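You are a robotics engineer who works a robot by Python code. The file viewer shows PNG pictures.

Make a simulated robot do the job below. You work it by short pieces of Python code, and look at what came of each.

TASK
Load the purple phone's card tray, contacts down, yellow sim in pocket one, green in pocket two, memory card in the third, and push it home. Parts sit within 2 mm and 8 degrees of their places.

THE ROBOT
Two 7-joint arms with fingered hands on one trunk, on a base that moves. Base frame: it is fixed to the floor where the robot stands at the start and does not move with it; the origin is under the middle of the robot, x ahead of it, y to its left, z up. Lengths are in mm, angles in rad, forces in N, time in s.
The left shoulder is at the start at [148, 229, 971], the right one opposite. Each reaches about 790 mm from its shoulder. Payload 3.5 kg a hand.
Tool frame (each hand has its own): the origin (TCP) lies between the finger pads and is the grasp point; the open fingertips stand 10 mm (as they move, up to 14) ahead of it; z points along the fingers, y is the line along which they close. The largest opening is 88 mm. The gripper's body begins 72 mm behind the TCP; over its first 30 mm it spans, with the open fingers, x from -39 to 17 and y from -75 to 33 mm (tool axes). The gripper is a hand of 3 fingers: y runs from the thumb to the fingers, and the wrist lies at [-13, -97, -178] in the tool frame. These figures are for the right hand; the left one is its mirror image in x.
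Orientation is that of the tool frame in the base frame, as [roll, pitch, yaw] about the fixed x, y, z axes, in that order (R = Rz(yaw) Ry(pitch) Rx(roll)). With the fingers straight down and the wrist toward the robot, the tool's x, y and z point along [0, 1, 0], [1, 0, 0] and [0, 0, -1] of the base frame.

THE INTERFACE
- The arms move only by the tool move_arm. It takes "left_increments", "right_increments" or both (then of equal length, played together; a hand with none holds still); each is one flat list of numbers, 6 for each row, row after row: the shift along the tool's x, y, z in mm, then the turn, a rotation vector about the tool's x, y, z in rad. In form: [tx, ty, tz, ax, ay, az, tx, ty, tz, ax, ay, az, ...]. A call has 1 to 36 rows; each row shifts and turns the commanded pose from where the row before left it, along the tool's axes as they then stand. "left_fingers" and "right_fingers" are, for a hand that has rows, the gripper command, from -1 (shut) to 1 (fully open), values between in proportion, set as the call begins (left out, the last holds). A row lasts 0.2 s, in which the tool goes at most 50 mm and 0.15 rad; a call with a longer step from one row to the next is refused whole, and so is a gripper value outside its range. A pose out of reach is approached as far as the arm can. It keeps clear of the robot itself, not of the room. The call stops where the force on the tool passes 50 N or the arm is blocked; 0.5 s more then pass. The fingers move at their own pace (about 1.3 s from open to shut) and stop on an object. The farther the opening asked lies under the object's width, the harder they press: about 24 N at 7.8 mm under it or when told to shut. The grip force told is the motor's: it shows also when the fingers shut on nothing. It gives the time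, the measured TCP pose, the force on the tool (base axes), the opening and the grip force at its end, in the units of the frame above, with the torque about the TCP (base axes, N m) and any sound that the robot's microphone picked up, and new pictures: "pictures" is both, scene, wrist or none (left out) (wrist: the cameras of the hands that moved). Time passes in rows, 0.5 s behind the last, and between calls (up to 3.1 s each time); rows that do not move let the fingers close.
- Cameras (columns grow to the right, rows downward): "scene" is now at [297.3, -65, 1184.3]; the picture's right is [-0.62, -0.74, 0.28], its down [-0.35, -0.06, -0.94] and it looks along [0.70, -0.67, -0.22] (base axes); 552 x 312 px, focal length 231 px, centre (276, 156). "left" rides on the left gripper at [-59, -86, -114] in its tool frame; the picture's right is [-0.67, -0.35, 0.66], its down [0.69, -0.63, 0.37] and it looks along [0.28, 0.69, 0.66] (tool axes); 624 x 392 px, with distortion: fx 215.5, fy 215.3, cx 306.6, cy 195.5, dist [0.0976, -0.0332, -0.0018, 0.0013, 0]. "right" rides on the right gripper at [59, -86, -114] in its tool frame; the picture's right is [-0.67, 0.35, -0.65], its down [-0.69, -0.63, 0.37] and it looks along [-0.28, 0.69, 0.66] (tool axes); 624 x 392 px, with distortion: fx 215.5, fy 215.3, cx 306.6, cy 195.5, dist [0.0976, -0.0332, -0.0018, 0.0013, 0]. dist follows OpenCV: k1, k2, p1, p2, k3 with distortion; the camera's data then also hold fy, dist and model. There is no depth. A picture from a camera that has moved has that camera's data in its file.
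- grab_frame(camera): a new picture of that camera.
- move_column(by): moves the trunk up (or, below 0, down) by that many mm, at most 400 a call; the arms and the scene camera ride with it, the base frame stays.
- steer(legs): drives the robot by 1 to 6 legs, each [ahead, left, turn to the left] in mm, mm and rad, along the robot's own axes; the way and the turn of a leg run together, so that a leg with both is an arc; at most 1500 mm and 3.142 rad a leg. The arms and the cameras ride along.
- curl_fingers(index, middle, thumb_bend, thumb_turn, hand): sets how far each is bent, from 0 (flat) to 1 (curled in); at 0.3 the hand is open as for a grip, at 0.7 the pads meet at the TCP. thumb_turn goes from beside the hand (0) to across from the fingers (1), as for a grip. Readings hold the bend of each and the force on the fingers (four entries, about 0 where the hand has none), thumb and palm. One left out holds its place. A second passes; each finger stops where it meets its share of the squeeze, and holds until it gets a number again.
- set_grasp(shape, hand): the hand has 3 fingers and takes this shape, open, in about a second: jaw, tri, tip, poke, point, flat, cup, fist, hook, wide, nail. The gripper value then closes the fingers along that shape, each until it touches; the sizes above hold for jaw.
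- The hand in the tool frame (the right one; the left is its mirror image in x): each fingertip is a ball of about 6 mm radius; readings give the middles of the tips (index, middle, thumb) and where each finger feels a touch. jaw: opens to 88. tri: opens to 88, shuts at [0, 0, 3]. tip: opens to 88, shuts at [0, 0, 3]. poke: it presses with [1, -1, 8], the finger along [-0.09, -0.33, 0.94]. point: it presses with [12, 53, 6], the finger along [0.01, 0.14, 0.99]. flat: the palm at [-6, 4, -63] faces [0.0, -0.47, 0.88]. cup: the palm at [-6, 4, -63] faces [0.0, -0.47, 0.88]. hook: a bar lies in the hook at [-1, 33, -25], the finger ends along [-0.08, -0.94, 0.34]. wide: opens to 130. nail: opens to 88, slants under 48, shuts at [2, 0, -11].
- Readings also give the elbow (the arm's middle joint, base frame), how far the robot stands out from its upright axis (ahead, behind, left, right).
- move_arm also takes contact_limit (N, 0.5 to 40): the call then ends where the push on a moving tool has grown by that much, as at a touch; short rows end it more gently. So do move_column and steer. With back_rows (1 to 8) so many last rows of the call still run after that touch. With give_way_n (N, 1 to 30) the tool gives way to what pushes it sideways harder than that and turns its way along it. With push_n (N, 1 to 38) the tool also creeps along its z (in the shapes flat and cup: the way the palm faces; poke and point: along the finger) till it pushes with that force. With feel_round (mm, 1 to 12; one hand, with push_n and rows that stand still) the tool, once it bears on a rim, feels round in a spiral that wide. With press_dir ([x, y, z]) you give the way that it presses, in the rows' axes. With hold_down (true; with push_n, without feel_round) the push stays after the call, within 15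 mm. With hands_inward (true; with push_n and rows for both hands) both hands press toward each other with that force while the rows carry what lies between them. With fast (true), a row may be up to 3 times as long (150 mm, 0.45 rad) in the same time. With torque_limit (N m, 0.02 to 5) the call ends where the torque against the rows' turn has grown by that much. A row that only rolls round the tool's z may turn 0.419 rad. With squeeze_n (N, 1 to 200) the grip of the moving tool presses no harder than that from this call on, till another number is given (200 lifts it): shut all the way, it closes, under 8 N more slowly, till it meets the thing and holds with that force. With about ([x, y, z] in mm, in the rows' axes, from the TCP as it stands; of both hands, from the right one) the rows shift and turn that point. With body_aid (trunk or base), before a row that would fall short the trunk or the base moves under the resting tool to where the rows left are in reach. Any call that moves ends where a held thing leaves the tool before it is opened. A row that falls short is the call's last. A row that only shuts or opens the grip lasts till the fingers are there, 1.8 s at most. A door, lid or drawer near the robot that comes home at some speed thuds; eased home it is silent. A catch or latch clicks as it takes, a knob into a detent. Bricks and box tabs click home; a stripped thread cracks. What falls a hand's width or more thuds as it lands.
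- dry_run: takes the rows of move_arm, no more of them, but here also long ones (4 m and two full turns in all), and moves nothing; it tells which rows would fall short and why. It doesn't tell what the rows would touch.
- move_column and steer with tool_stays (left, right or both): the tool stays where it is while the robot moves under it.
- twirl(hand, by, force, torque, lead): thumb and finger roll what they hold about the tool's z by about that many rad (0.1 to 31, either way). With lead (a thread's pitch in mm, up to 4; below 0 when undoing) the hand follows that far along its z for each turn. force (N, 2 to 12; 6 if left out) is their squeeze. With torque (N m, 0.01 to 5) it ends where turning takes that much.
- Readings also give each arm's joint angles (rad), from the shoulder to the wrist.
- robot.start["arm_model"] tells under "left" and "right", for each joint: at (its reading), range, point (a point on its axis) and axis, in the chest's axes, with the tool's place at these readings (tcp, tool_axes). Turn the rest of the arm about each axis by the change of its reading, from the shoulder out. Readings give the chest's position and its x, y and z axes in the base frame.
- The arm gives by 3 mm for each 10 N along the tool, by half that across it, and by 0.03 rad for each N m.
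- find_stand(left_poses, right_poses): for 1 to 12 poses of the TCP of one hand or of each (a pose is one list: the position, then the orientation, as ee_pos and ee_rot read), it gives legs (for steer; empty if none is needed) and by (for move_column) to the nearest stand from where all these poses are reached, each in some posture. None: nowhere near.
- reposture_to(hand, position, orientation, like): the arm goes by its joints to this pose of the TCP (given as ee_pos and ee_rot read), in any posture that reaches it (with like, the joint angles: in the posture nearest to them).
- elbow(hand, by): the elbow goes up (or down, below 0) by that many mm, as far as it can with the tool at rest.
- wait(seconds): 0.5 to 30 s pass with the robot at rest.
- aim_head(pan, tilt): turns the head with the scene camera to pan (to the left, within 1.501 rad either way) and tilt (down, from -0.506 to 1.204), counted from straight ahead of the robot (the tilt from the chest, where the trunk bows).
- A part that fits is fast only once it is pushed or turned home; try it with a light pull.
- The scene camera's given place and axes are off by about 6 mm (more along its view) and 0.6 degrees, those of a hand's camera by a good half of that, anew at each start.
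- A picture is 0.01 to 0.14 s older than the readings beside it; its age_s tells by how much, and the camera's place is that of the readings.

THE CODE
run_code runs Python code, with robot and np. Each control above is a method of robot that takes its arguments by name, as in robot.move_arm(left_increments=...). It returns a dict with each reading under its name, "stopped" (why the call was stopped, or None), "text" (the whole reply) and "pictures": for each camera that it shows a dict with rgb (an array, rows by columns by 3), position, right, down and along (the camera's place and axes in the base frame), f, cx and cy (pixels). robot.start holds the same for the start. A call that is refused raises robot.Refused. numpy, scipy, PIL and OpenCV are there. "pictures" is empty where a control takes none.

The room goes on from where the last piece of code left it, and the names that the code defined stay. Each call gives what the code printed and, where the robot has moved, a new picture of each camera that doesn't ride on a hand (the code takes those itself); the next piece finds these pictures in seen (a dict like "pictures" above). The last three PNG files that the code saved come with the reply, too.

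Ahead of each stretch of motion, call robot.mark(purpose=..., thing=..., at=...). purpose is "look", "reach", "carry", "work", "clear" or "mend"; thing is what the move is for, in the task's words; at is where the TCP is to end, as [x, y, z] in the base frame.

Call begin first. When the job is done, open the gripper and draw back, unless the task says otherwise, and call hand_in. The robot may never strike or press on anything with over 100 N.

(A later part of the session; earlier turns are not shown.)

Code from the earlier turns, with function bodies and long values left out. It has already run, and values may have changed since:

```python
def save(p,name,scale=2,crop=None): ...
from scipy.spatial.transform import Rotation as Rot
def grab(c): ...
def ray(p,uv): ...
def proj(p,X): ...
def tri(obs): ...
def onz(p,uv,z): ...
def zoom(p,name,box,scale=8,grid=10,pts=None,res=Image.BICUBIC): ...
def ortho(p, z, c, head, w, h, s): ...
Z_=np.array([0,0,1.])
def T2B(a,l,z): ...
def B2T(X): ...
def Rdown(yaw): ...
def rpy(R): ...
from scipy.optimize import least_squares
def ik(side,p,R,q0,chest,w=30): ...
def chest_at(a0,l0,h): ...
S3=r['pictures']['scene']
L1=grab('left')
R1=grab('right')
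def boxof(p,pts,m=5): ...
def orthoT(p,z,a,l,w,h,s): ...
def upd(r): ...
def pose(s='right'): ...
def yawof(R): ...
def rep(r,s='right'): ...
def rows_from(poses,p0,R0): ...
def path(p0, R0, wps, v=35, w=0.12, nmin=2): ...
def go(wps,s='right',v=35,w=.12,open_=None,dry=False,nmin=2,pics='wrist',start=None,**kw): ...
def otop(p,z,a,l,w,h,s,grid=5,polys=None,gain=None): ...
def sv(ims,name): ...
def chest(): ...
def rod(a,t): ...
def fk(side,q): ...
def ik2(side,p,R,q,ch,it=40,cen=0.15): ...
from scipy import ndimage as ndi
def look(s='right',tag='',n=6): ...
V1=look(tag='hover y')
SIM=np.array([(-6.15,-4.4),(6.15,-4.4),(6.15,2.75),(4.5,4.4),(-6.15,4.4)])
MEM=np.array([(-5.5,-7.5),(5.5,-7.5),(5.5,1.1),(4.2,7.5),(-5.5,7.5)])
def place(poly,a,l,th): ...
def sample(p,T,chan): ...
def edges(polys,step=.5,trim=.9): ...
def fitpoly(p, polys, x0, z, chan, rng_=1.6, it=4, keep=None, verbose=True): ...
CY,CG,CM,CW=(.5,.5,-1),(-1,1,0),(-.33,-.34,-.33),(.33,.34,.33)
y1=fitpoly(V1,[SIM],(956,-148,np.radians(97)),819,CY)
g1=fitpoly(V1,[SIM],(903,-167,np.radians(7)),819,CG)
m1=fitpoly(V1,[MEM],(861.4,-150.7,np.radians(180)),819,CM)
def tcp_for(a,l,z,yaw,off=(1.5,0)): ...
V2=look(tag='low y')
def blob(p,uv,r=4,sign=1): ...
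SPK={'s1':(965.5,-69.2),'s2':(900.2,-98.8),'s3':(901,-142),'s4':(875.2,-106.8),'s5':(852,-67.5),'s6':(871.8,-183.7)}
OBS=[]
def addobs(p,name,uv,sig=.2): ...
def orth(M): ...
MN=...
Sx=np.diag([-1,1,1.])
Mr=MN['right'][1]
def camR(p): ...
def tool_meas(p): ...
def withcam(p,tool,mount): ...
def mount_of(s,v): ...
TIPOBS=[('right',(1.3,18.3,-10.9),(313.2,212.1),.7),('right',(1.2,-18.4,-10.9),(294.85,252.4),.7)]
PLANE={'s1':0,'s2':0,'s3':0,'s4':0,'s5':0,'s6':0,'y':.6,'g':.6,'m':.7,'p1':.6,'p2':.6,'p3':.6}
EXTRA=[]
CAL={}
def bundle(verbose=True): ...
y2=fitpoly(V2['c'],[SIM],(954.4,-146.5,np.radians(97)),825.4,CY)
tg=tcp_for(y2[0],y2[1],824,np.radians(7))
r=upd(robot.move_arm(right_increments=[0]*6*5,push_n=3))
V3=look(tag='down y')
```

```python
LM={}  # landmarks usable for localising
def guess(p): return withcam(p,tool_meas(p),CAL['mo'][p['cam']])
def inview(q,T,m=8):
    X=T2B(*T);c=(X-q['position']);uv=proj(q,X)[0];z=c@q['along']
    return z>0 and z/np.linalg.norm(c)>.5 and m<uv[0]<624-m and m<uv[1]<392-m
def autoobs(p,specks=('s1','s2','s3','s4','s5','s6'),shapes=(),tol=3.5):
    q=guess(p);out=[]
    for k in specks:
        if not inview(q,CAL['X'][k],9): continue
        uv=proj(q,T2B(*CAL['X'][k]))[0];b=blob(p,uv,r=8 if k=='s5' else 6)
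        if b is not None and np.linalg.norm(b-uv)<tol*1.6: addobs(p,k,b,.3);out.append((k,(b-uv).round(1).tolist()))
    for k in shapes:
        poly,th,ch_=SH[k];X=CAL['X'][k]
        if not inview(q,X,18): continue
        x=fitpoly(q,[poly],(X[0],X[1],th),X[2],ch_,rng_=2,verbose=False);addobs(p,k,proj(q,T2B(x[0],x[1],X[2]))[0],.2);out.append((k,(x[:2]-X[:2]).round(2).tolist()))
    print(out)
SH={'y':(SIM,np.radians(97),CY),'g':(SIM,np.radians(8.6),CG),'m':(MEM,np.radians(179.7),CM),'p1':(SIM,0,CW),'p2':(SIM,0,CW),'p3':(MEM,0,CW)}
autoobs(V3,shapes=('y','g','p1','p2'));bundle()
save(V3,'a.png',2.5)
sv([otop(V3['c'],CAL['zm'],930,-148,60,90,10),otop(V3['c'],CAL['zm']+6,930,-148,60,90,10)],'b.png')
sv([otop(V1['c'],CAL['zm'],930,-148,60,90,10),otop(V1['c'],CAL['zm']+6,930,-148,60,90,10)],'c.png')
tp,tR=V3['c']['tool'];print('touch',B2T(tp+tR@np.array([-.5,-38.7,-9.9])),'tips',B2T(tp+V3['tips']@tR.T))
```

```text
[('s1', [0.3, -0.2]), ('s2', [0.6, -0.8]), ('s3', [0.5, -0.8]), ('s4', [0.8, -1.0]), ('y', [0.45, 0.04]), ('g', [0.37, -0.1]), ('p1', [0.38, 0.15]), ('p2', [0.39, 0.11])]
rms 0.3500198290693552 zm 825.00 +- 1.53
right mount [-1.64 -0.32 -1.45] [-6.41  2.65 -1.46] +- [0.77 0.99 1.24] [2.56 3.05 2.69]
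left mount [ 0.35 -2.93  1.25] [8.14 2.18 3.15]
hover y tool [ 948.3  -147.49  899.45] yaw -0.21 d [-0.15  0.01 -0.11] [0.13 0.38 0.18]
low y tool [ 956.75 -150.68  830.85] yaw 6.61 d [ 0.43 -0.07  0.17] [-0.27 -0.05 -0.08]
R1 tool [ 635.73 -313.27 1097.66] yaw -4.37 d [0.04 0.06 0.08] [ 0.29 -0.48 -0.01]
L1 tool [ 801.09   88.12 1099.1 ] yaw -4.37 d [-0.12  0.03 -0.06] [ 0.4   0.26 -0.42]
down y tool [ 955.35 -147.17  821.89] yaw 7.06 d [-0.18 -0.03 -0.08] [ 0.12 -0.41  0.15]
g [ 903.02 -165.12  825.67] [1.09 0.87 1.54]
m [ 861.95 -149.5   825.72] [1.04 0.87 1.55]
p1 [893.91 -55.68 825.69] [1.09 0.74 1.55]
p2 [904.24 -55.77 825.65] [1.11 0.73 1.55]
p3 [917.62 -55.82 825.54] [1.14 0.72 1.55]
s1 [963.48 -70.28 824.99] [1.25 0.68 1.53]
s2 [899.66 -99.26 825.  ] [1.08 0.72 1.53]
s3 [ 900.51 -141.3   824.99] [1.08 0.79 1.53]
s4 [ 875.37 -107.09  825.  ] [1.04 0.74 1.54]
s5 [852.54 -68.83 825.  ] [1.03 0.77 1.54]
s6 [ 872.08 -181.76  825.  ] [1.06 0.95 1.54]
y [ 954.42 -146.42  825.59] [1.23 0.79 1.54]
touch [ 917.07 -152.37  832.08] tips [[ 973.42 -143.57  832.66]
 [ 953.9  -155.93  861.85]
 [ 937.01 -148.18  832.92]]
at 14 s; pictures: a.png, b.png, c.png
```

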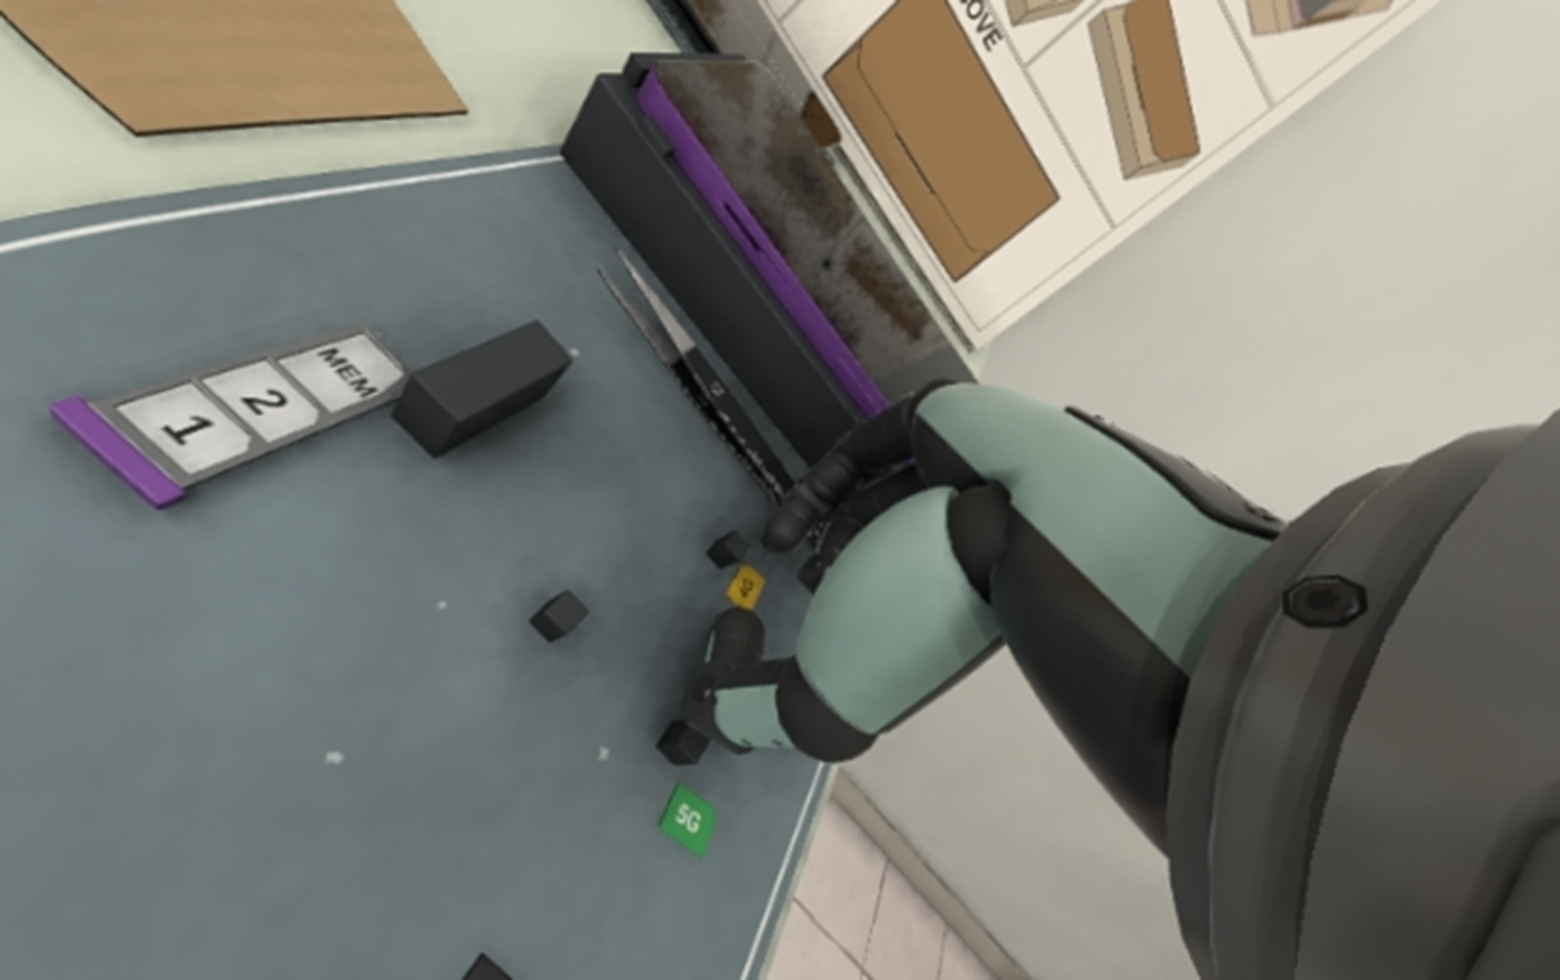

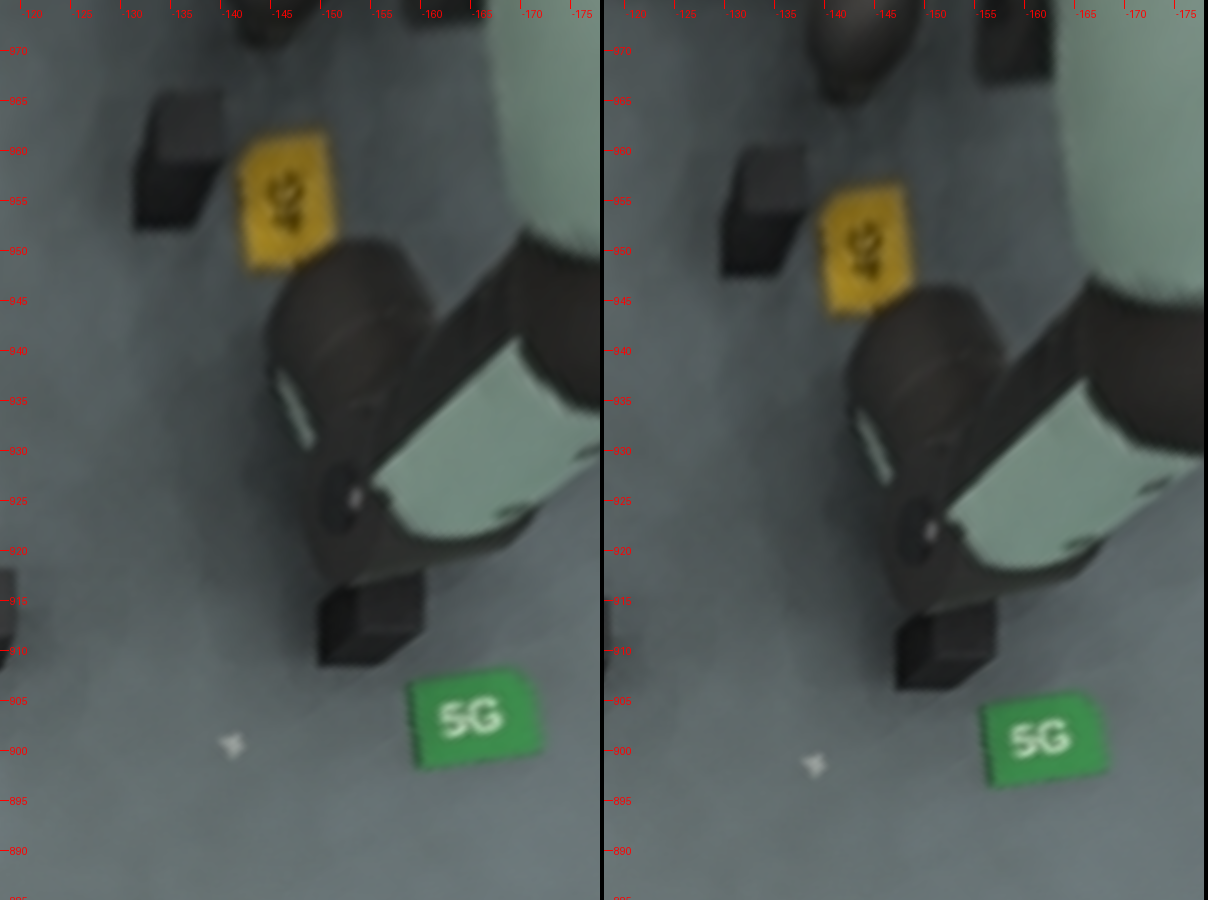

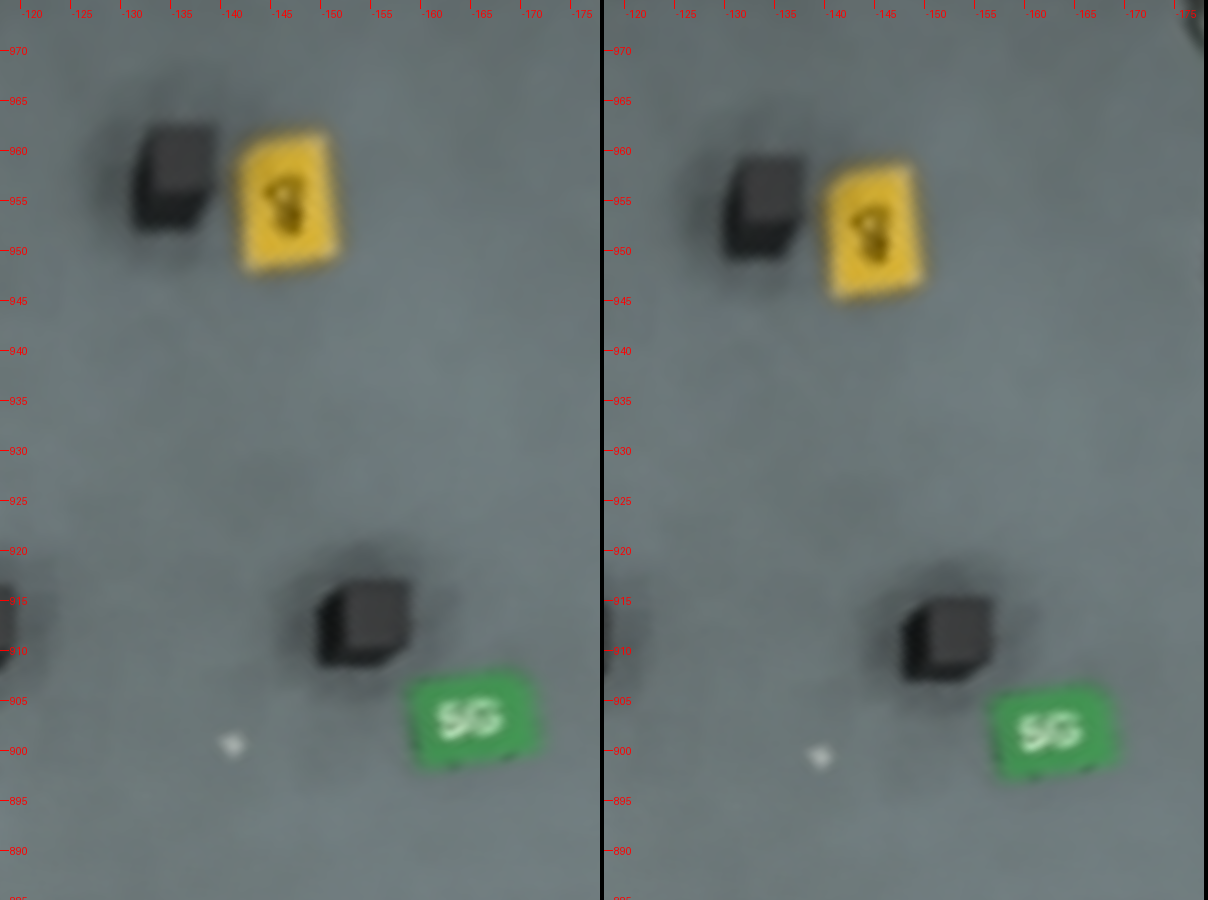

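```python
r=upd(robot.move_arm(right_increments=[0,0,-.5,0,0,0]+[0]*6,right_fingers=17.5/44-1));rep(r)
r=upd(robot.move_arm(right_increments=[0]*6*4,push_n=3));rep(r)
V4=look(tag='down y2');zoom(V4,'a.png',(255,175,355,285),9,10)
autoobs(V4,shapes=('g','p1','p2'));bundle(False)
tp,tR=V4['c']['tool'];print('tool',B2T(tp),'tips',B2T(tp+V4['tips']@tR.T),CAL['zm'])
```

```text
t 15.3 stop None | T [ 953.95 -146.44  820.4 ] yaw 0.121 ztool [-0.003, -0.003, -1.0] | F [-0.43  0.26  0.7 ] w 16.1 g 0.1
   tips [[2.2, 15.1, -9.6], [-7.5, -3.8, -40.3], [1.8, -14.4, -10.8]] ff [0.0, 0.0, 0.0, 0.0, 0.0, 0.1] q [1.232, 1.072, -0.325, 1.766, 1.592, -1.84, 1.052]
   >> right joints allow a turn about the tool's z of: [1.396, -1.745]
t 16.5 stop None | T [ 957.15 -147.42  818.3 ] yaw 0.121 ztool [-0.003, -0.003, -1.0] | F [2.21 0.13 4.  ] w 17.5 g 0.1
   tips [[1.3, 15.3, -11.1], [-7.5, -3.9, -38.7], [2.5, -15.3, -11.5]] ff [1.7, 0.1, 0.0, 0.0, 3.0, 0.0] q [1.229, 1.068, -0.325, 1.763, 1.585, -1.833, 1.047]
   >> right_touch: [[4.9, 11.8, -5.1], -, [1.7, -39.1, -12.5]]
   >> right joints allow a turn about the tool's z of: [1.396, -1.745]
[('s1', [1.7, 0.3]), ('s2', [3.3, -1.5]), ('s3', [2.0, -2.2]), ('g', [1.25, -0.15]), ('p1', [1.36, -0.57]), ('p2', [1.3, -0.58])]
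tool [ 955.56 -147.18  818.38] tips [[ 970.63 -143.95  829.41]
 [ 952.77 -154.91  857.13]
 [ 940.12 -146.52  829.94]] 824.6947713331332
at 17 s; pictures: scene, a.png
```

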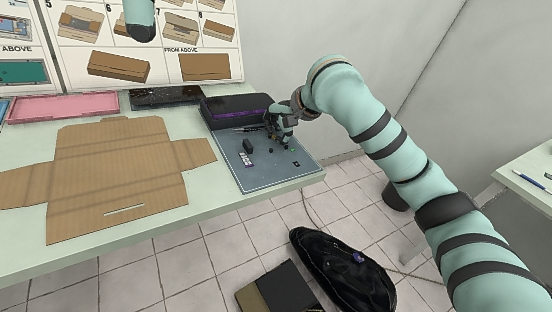

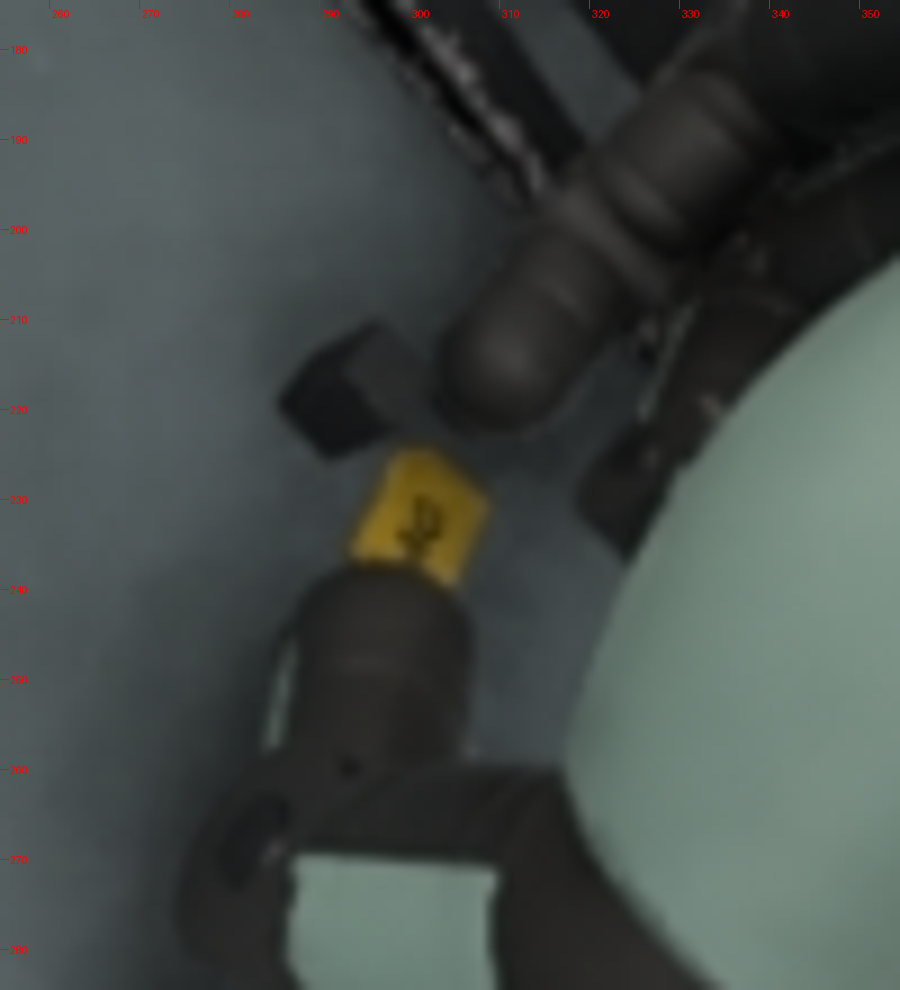

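```python
robot.mark(purpose='reach',thing='yellow sim',at=list(pose()[0]))
r=upd(robot.move_arm(right_increments=[0]*6*7,right_fingers=-1,squeeze_n=5,push_n=3));rep(r)
V5=look(tag='shut y');zoom(V5,'a.png',(255,175,355,285),9,10)
```

```text
t 18.6 stop stopped in row 7 (right hand): the held thing left the tool; the commanded pose is now the measured one | T [ 955.25 -146.46  817.6 ] yaw 0.121 ztool [-0.003, -0.003, -1.0] | F [ 0.2  -0.24  1.1 ] w 2.0 g 3.8
   tips [[2.9, 4.3, -12.2], [-7.1, -2.8, -45.4], [1.7, -7.6, -13.4]] ff [2.3, 0.0, 0.0, 0.0, 0.0, 0.0] q [1.227, 1.068, -0.325, 1.765, 1.583, -1.831, 1.049]
   >> right_touch: [[5.3, 4.1, -7.8], -, -]
   >> right joints allow a turn about the tool's z of: [1.396, -1.745]
   >> stopped in row 7 (right hand): the held thing left the tool; the commanded pose is now the measured one
at 19 s; pictures: scene, a.png
```

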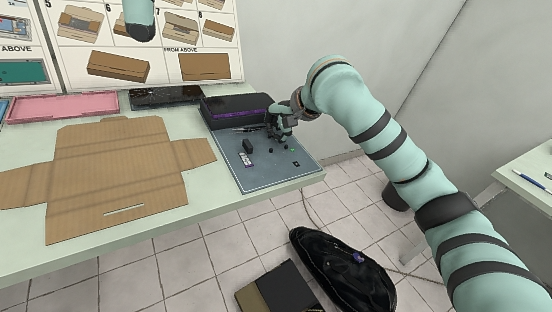

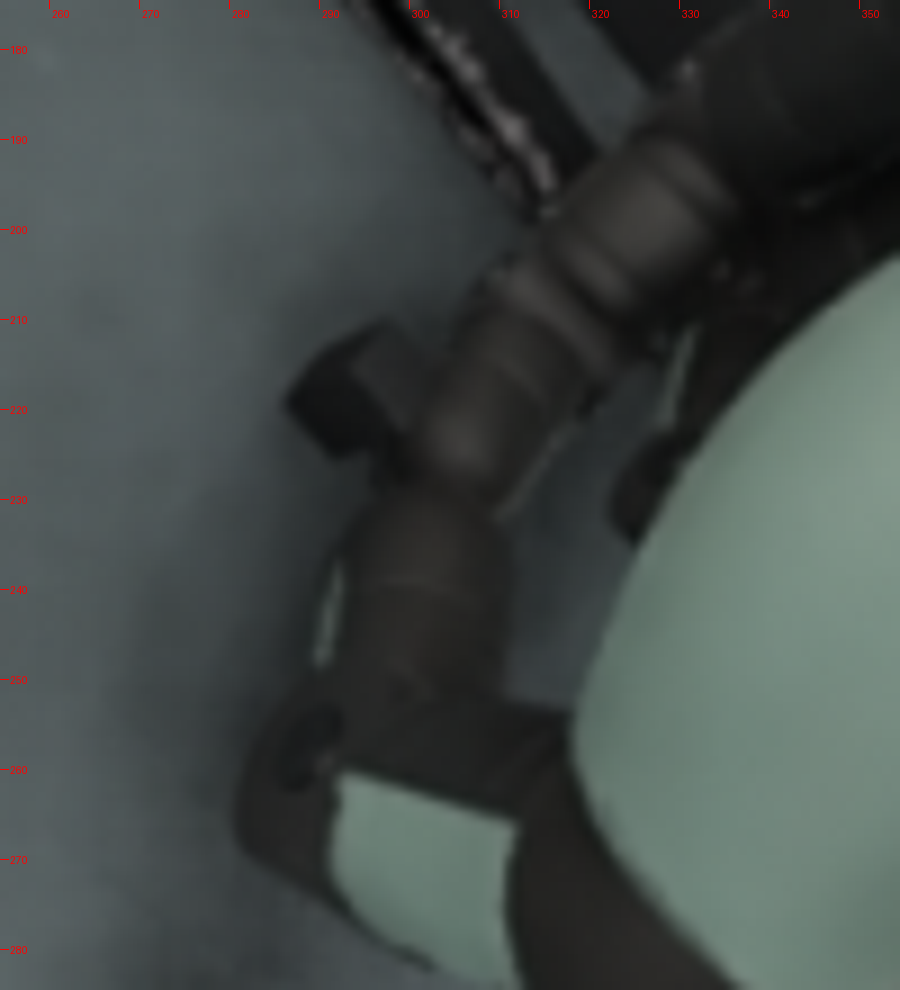

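```python
save(V5,'a.png',2.5)
S4=look('scene');L2=look('left')
zoom(S4,'b.png',(215,95,335,200),9)
zoom(L2,'c.png',(380,60,580,220),6)
for p in (V5,S4,L2):
    f=p['fl'];m=(f[...,0]-f[...,2]>45)&(f[...,1]-f[...,2]>35)&(f[...,2]<.45*f[...,0])
    lab,n=ndi.label(m);print(p['cam'],[(np.round(ndi.center_of_mass(lab==i+1)[::-1]).tolist(),int((lab==i+1).sum())) for i in range(n)][:20])
```

```text
right []
scene []
left [([186.0, 288.0], 7), ([173.0, 304.0], 5), ([169.0, 341.0], 22), ([151.0, 387.0], 28), ([145.0, 391.0], 1)]
at 19 s; pictures: a.png, b.png, c.png
```

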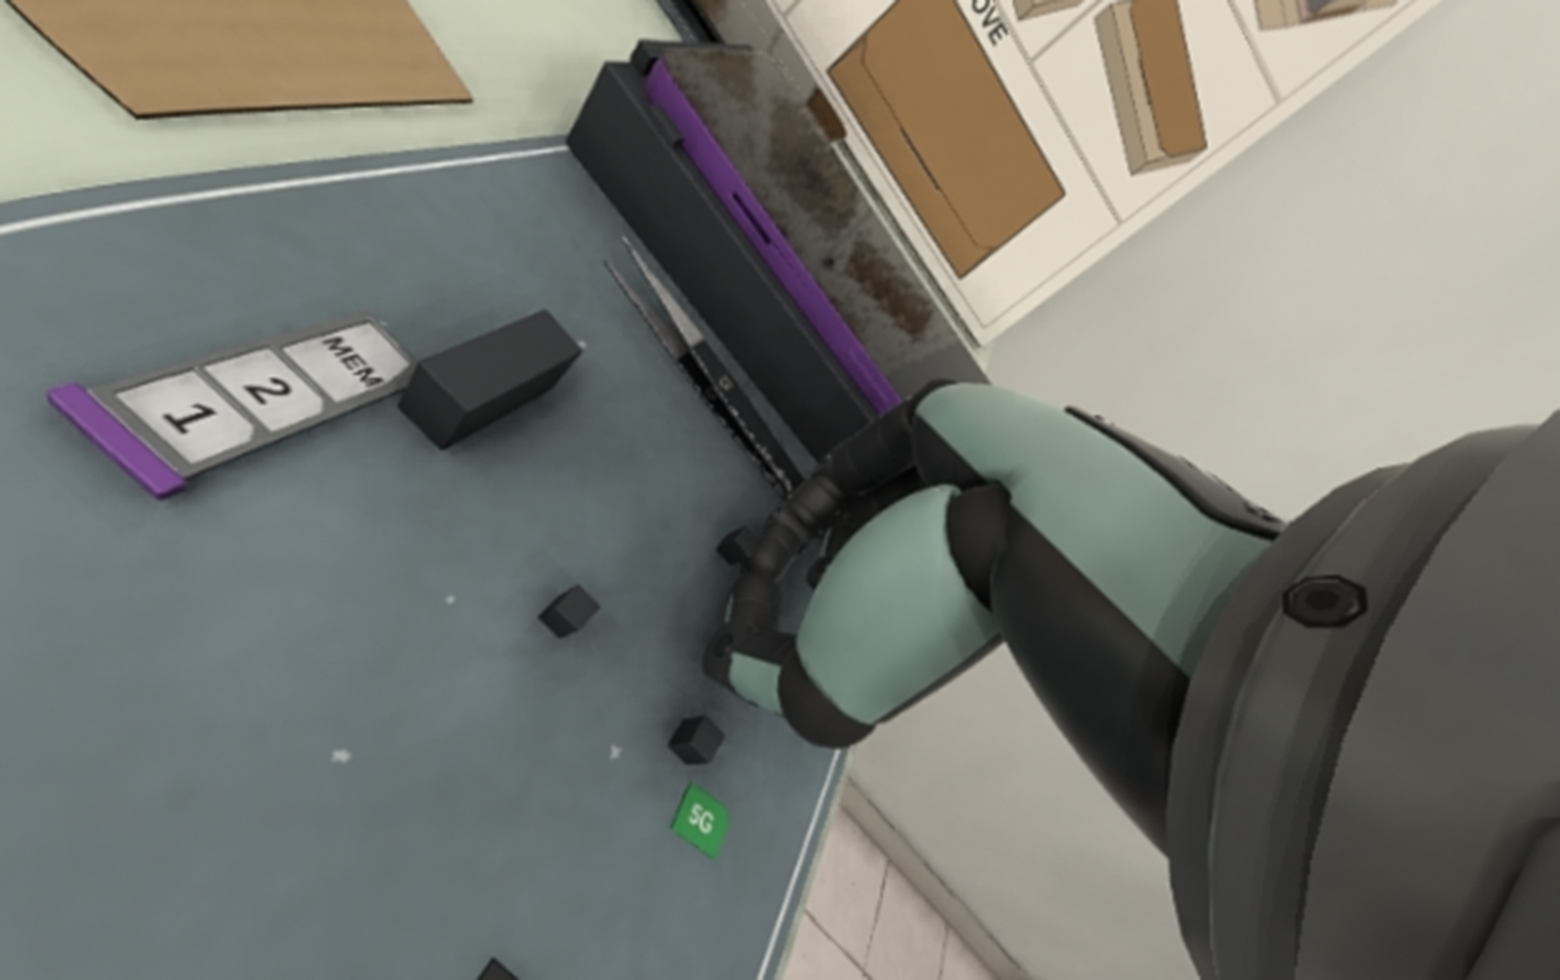

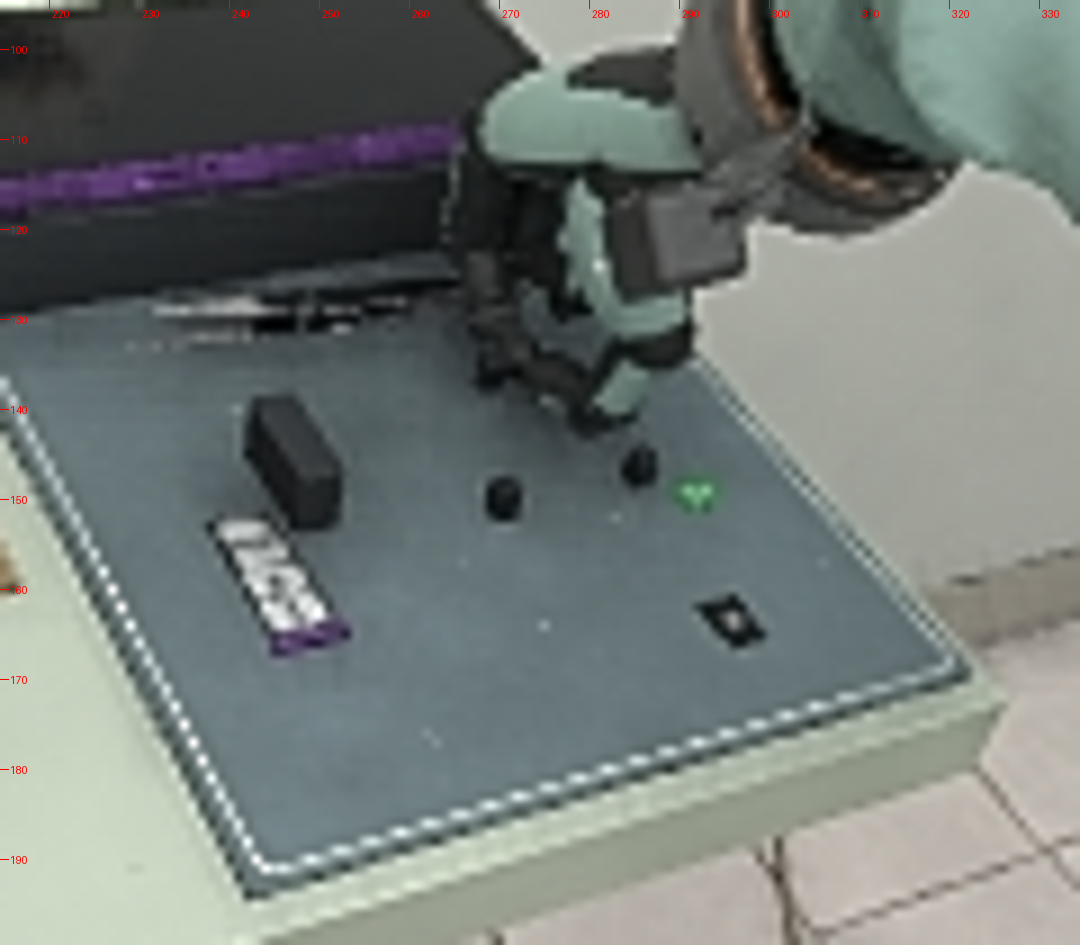

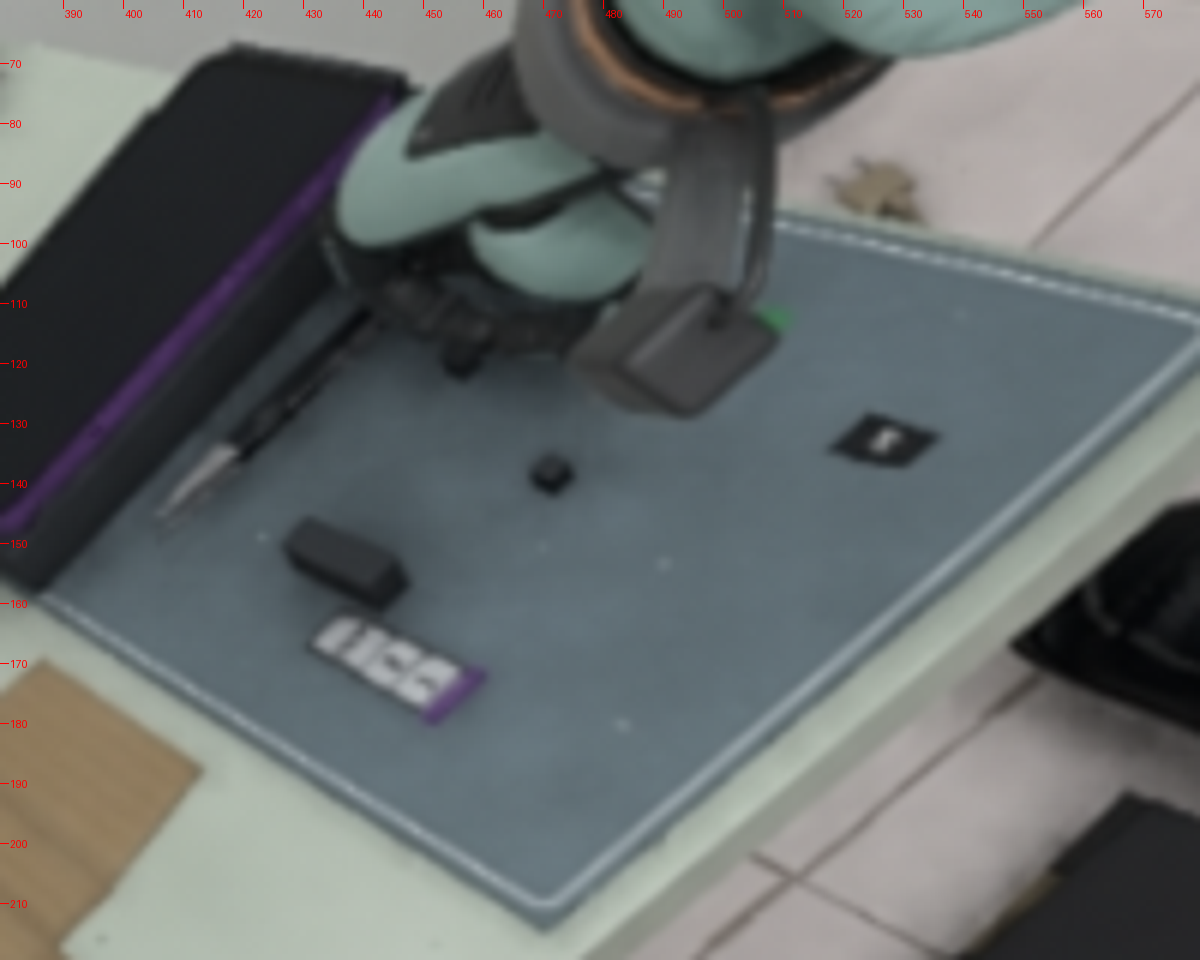

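```python
robot.mark(purpose='mend',thing='yellow sim',at=list(pose()[0]+Z_*10))
r=upd(robot.move_arm(right_increments=[0,0,-3,0,0,0, 0,0,-4,0,0,0, 0,0,-3,0,0,0]));rep(r)
V6=look(tag='lift y');zoom(V6,'a.png',(255,175,355,285),9,10)
```

```text
t 19.8 stop None | T [ 954.01 -146.85  827.7 ] yaw 0.123 ztool [-0.003, -0.003, -1.0] | F [-0.07  0.19 -0.5 ] w 0.2 g 5.2
   tips [[3.4, 2.4, -10.8], [-6.9, -3.7, -47.6], [2.0, -7.7, -11.7]] ff [0.0, 0.0, 0.0, 0.0, 0.0, 0.0] q [1.248, 1.077, -0.328, 1.765, 1.606, -1.848, 1.061]
   >> right joints allow a turn about the tool's z of: [1.396, -1.745]
at 20 s; pictures: scene, a.png
```

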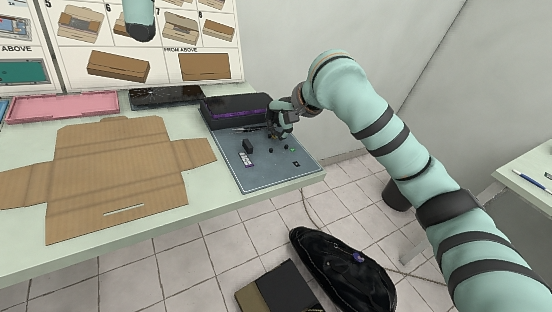

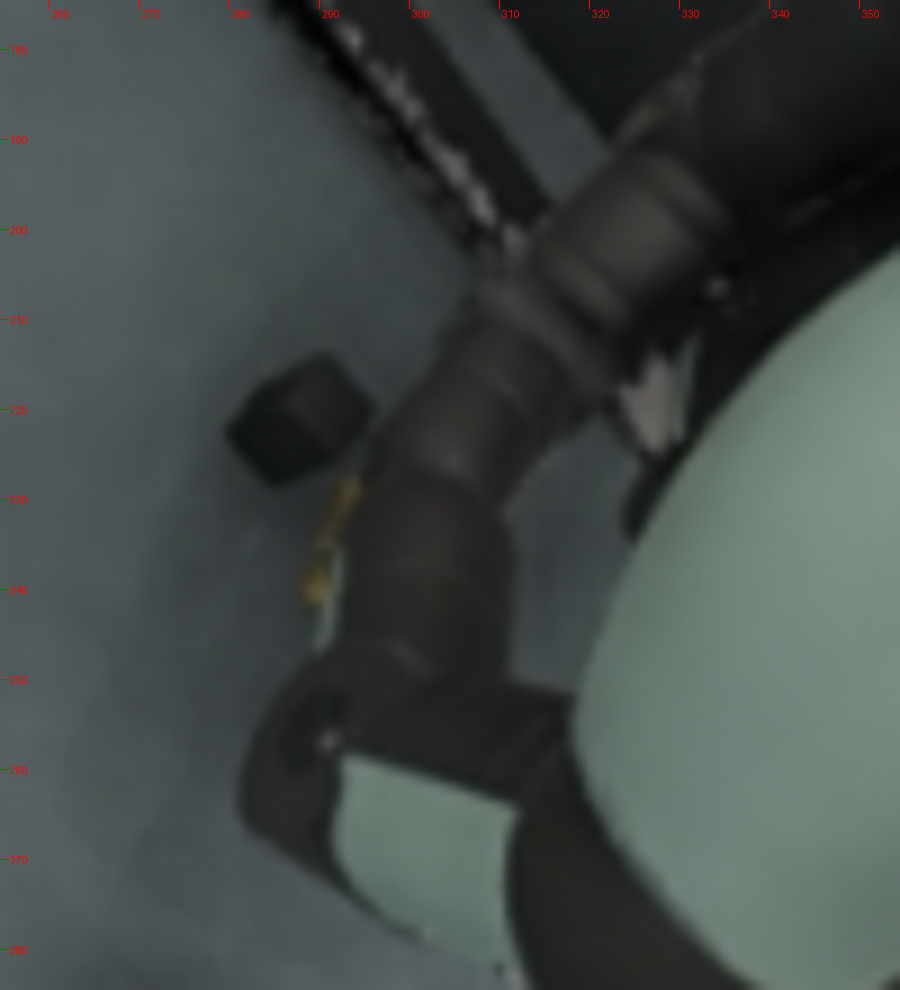

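```python
r=upd(robot.move_arm(right_increments=[0]*6,right_fingers=20/44-1));rep(r)
V7=look(tag='open y');zoom(V7,'a.png',(255,175,355,285),9,10)
autoobs(V7,shapes=('g','p1','p2'));bundle(False)
tp,tR=V7['c']['tool'];print('tool',B2T(tp),'tips',B2T(tp+V7['tips']@tR.T),CAL['zm'])
y3=fitpoly(V7['c'],[SIM],(954,-147,np.radians(97)),CAL['zm']+.6,CY,rng_=3)
sv([otop(V7['c'],CAL['zm']+.6,950,-148,40,40,16,polys=[place(SIM,*y3[:3])])],'b.png')
```

```text
t 20.7 stop None | T [ 954.01 -146.85  827.7 ] yaw 0.121 ztool [-0.003, -0.003, -1.0] | F [-0.19 -0.07 -0.4 ] w 19.8 g 0.0
   tips [[2.4, 15.8, -9.9], [-7.0, -2.9, -39.4], [2.1, -15.5, -11.4]] ff [0.1, 0.1, 0.1, 0.1, 0.0, 0.1] q [1.248, 1.077, -0.328, 1.765, 1.606, -1.848, 1.061]
   >> right joints allow a turn about the tool's z of: [1.396, -1.745]
[('s1', [0.5, -0.4]), ('s2', [0.3, -0.0]), ('s3', [0.5, 0.4]), ('s4', [-0.0, 0.3]), ('g', [0.02, -0.56]), ('p1', [0.15, 0.29]), ('p2', [0.24, 0.28])]
tool [ 954.71 -146.82  826.52] tips [[ 970.13 -142.47  836.35]
 [ 952.82 -153.96  865.96]
 [ 939.11 -146.59  837.97]] 824.952222603229
fit a 955.15 l -147.10 th 102.31 deg grow -0.10  rms 0.21 n 51/68
at 21 s; pictures: scene, a.png, b.png
```

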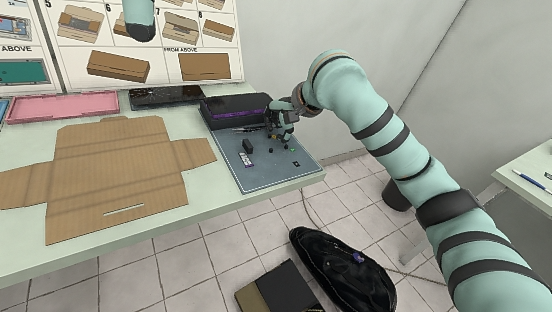

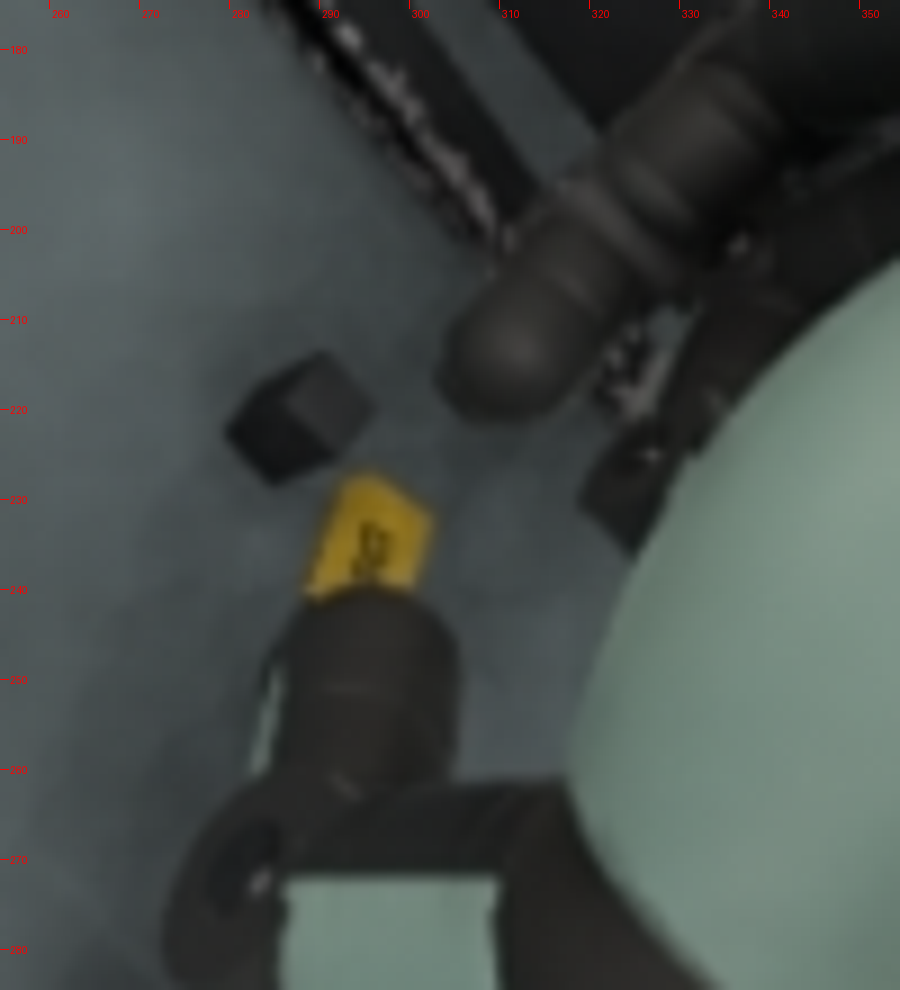

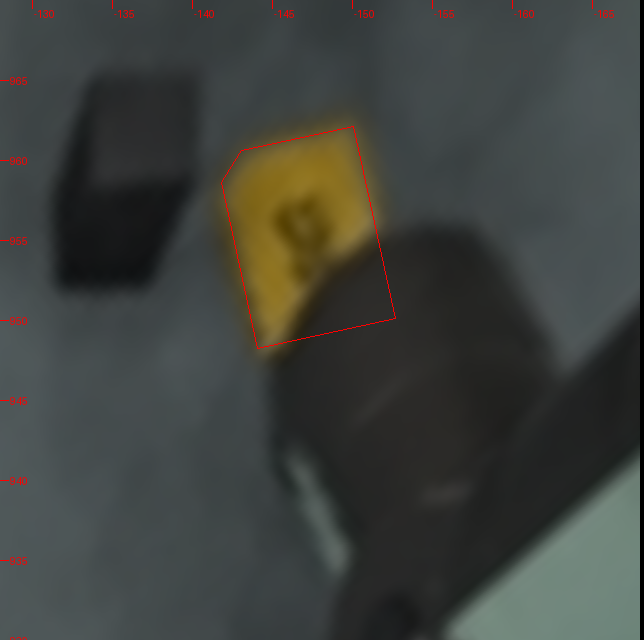

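```python
tg=tcp_for(y3[0],y3[1],821,np.radians(11),off=(3,-1.5));print(B2T(tg[0]))
robot.mark(purpose='mend',thing='yellow sim',at=list(tg[0]-Z_*3))
r=go([tg],start=V7['c']['tool'],v=3,open_=14.5,nmin=4,contact_limit=3,pics='none')
r=upd(robot.move_arm(right_increments=[0]*6*6,push_n=3));rep(r)
V8=look(tag='down y3');zoom(V8,'a.png',(255,175,355,285),9,10)
autoobs(V8,shapes=('g','p1','p2'));bundle(False)
def tellt(V):
    tp,tR=V['c']['tool'];print('tool',B2T(tp),'yaw %.1f'%np.degrees(yawof(tR)),'tips',B2T(tp+V['tips']@tR.T)[[0,2]].tolist(),'zm %.2f'%CAL['zm'])
tellt(V8);tp,tR=V8['c']['tool'];print('card in tool',tR.T@(T2B(y3[0],y3[1],CAL['zm'])-tp))
```

```text
[ 957.2  -149.76  821.  ]
t 21.9 stop None | T [ 956.98 -149.97  822.4 ] yaw 0.187 ztool [-0.002, -0.002, -1.0] | F [-0.32 -0.02  0.1 ] w 15.7 g 0.0
   tips [[2.9, 12.7, -11.0], [-7.1, -3.5, -39.7], [1.8, -14.3, -12.5]] ff [0.0, 0.0, 0.1, 0.0, 0.1, 0.1] q [1.227, 1.07, -0.304, 1.737, 1.616, -1.812, 0.949]
   >> right joints allow a turn about the tool's z of: [1.396, -1.745]
t 23.3 stop None | T [ 957.39 -149.37  817.2 ] yaw 0.187 ztool [-0.001, -0.003, -1.0] | F [0.72 1.15 3.8 ] w 15.2 g 0.1
   tips [[2.9, 12.7, -11.0], [-6.9, -2.4, -39.7], [2.3, -14.2, -10.8]] ff [2.8, 0.0, 0.0, 0.0, 1.4, 0.0] q [1.218, 1.065, -0.302, 1.735, 1.604, -1.799, 0.941]
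   >> right_touch: [[5.1, 10.0, -4.7], -, [-0.1, -10.2, -4.8]]
   >> right joints allow a turn about the tool's z of: [1.396, -1.745]
[('s1', [-1.3, -0.2]), ('s2', [-2.0, -0.3]), ('s3', [-1.8, -0.2]), ('s4', [-2.5, -0.3]), ('g', [-0.54, 0.76]), ('p1', [-0.45, 0.5]), ('p2', [-0.48, 0.49])]
tool [ 957.8  -150.44  818.08] yaw 10.8 tips [[969.7452991382659, -145.17455690687765, 829.0578782434901], [943.4311179771348, -150.79122233079522, 828.8937461779207]] zm 825.02
card in tool [ 3.75 -1.99 -6.95]
at 23 s; pictures: scene, a.png
```

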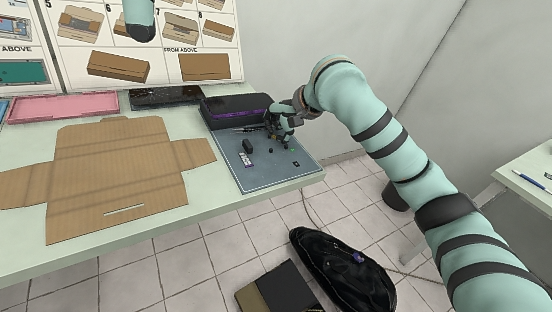

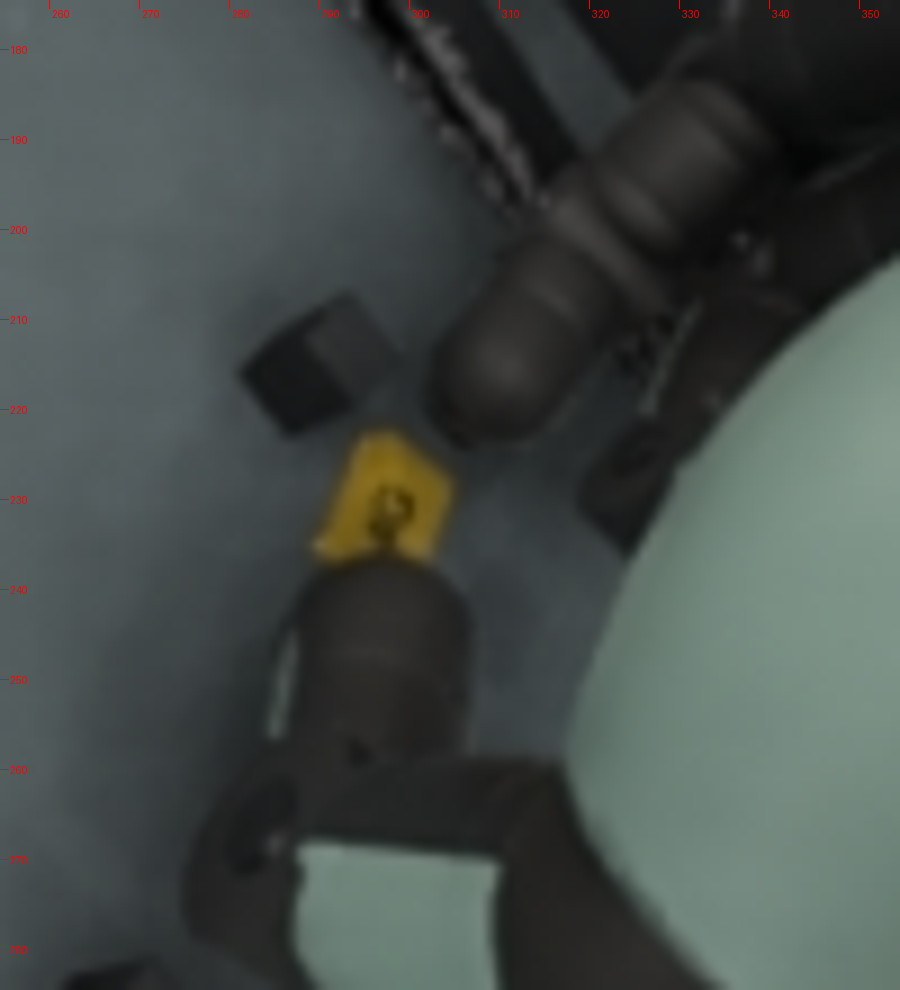

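```python
EXTRA.append(lambda X,zm,tool:(tool(V8)[0][2]+4.75-zm)/.3)
bundle()
y3=fitpoly(V8['c'],[SIM],(955,-147,np.radians(102)),CAL['zm']+.6,CY,rng_=3,keep=lambda q,i:q[0]>-1 or (i[1]==3))
tellt(V8);tp,tR=V8['c']['tool'];cy=tR.T@(T2B(y3[0],y3[1],CAL['zm'])-tp);print('card in tool',cy)
if abs(cy[0]-2.5)<1.5 and abs(cy[1])<2.5:
    r=upd(robot.move_arm(right_increments=[0]*6*7,right_fingers=-1,squeeze_n=5,push_n=3));rep(r)
    V9=look(tag='shut y2');zoom(V9,'a.png',(255,175,355,285),9,10)
```

```text
rms 0.4250167918098486 zm 822.90 +- 0.39
right mount [-2.31  0.52  0.2 ] [-7.64  1.53 -2.26] +- [0.58 0.66 0.56] [2.42 2.88 2.67]
left mount [ 0.28 -2.54  1.49] [7.9  2.24 2.88]
hover y tool [ 948.5  -147.33  899.64] yaw -0.22 d [0.04 0.18 0.08] [ 0.3   0.18 -0.16]
low y tool [ 956.95 -150.75  830.82] yaw 6.58 d [ 0.64 -0.14  0.14] [-0.18  0.07 -0.53]
R1 tool [ 635.67 -313.29 1097.63] yaw -4.37 d [-0.02  0.04  0.05] [ 0.31 -0.17  0.01]
L1 tool [ 801.1    88.11 1099.09] yaw -4.37 d [-0.11  0.02 -0.07] [ 0.41  0.25 -0.38]
down y tool [ 955.56 -147.24  821.83] yaw 7.03 d [ 0.04 -0.1  -0.14] [ 0.25 -0.29 -0.34]
down y2 tool [ 955.42 -147.12  818.44] yaw 7.03 d [-1.2   0.36  0.34] [ 0.36 -0.08  0.13]
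open y tool [ 954.63 -146.74  826.43] yaw 7.03 d [ 0.08  0.19 -0.72] [-0.54 -0.15  0.97]
down y3 tool [ 957.76 -150.57  818.05] yaw 10.77 d [ 0.29 -0.61  0.19] [-0.34 -0.18  0.25]
g [ 904.51 -166.11  823.6 ] [0.57 0.51 0.48]
m [ 863.27 -150.4   823.63] [0.64 0.57 0.48]
p1 [895.31 -56.23 823.64] [0.65 0.6  0.48]
p2 [905.67 -56.3  823.58] [0.65 0.59 0.48]
p3 [919.11 -56.35 823.44] [0.66 0.58 0.48]
s1 [965.17 -70.85 822.88] [0.65 0.53 0.41]
s2 [901.11 -99.95 822.9 ] [0.59 0.5  0.41]
s3 [ 901.98 -142.15  822.89] [0.57 0.47 0.4 ]
s4 [ 876.73 -107.82  822.89] [0.61 0.51 0.4 ]
s5 [853.8  -69.46 822.9 ] [0.68 0.61 0.4 ]
s6 [ 873.46 -182.8   822.9 ] [0.63 0.59 0.41]
y [ 956.15 -147.31  823.51] [0.6  0.48 0.48]
fit a 956.20 l -147.82 th 104.95 deg grow 0.10  rms 0.09 n 44/44
tool [ 957.76 -150.57  818.05] yaw 10.8 tips [[969.70285258173, -145.3090982719183, 829.0206254689273], [943.388612707117, -150.92539244982098, 828.8532351209799]] zm 822.90
card in tool [ 2.98 -1.03 -4.86]
t 25.0 stop None | T [ 957.04 -149.3   817.2 ] yaw 0.186 ztool [-0.001, -0.002, -1.0] | F [ 0.24 -0.33  3.3 ] w 6.6 g 5.4
   tips [[2.6, 7.6, -11.1], [-7.2, -3.0, -47.3], [2.4, -11.0, -12.0]] ff [6.2, 0.1, 0.1, 0.0, 5.7, 0.0] q [1.218, 1.066, -0.304, 1.738, 1.606, -1.801, 0.944]
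   >> right_touch: [[4.9, 6.4, -5.3], -, [2.8, -8.4, -5.1]]
   >> right joints allow a turn about the tool's z of: [1.396, -1.745]
at 25 s; pictures: scene, a.png
```

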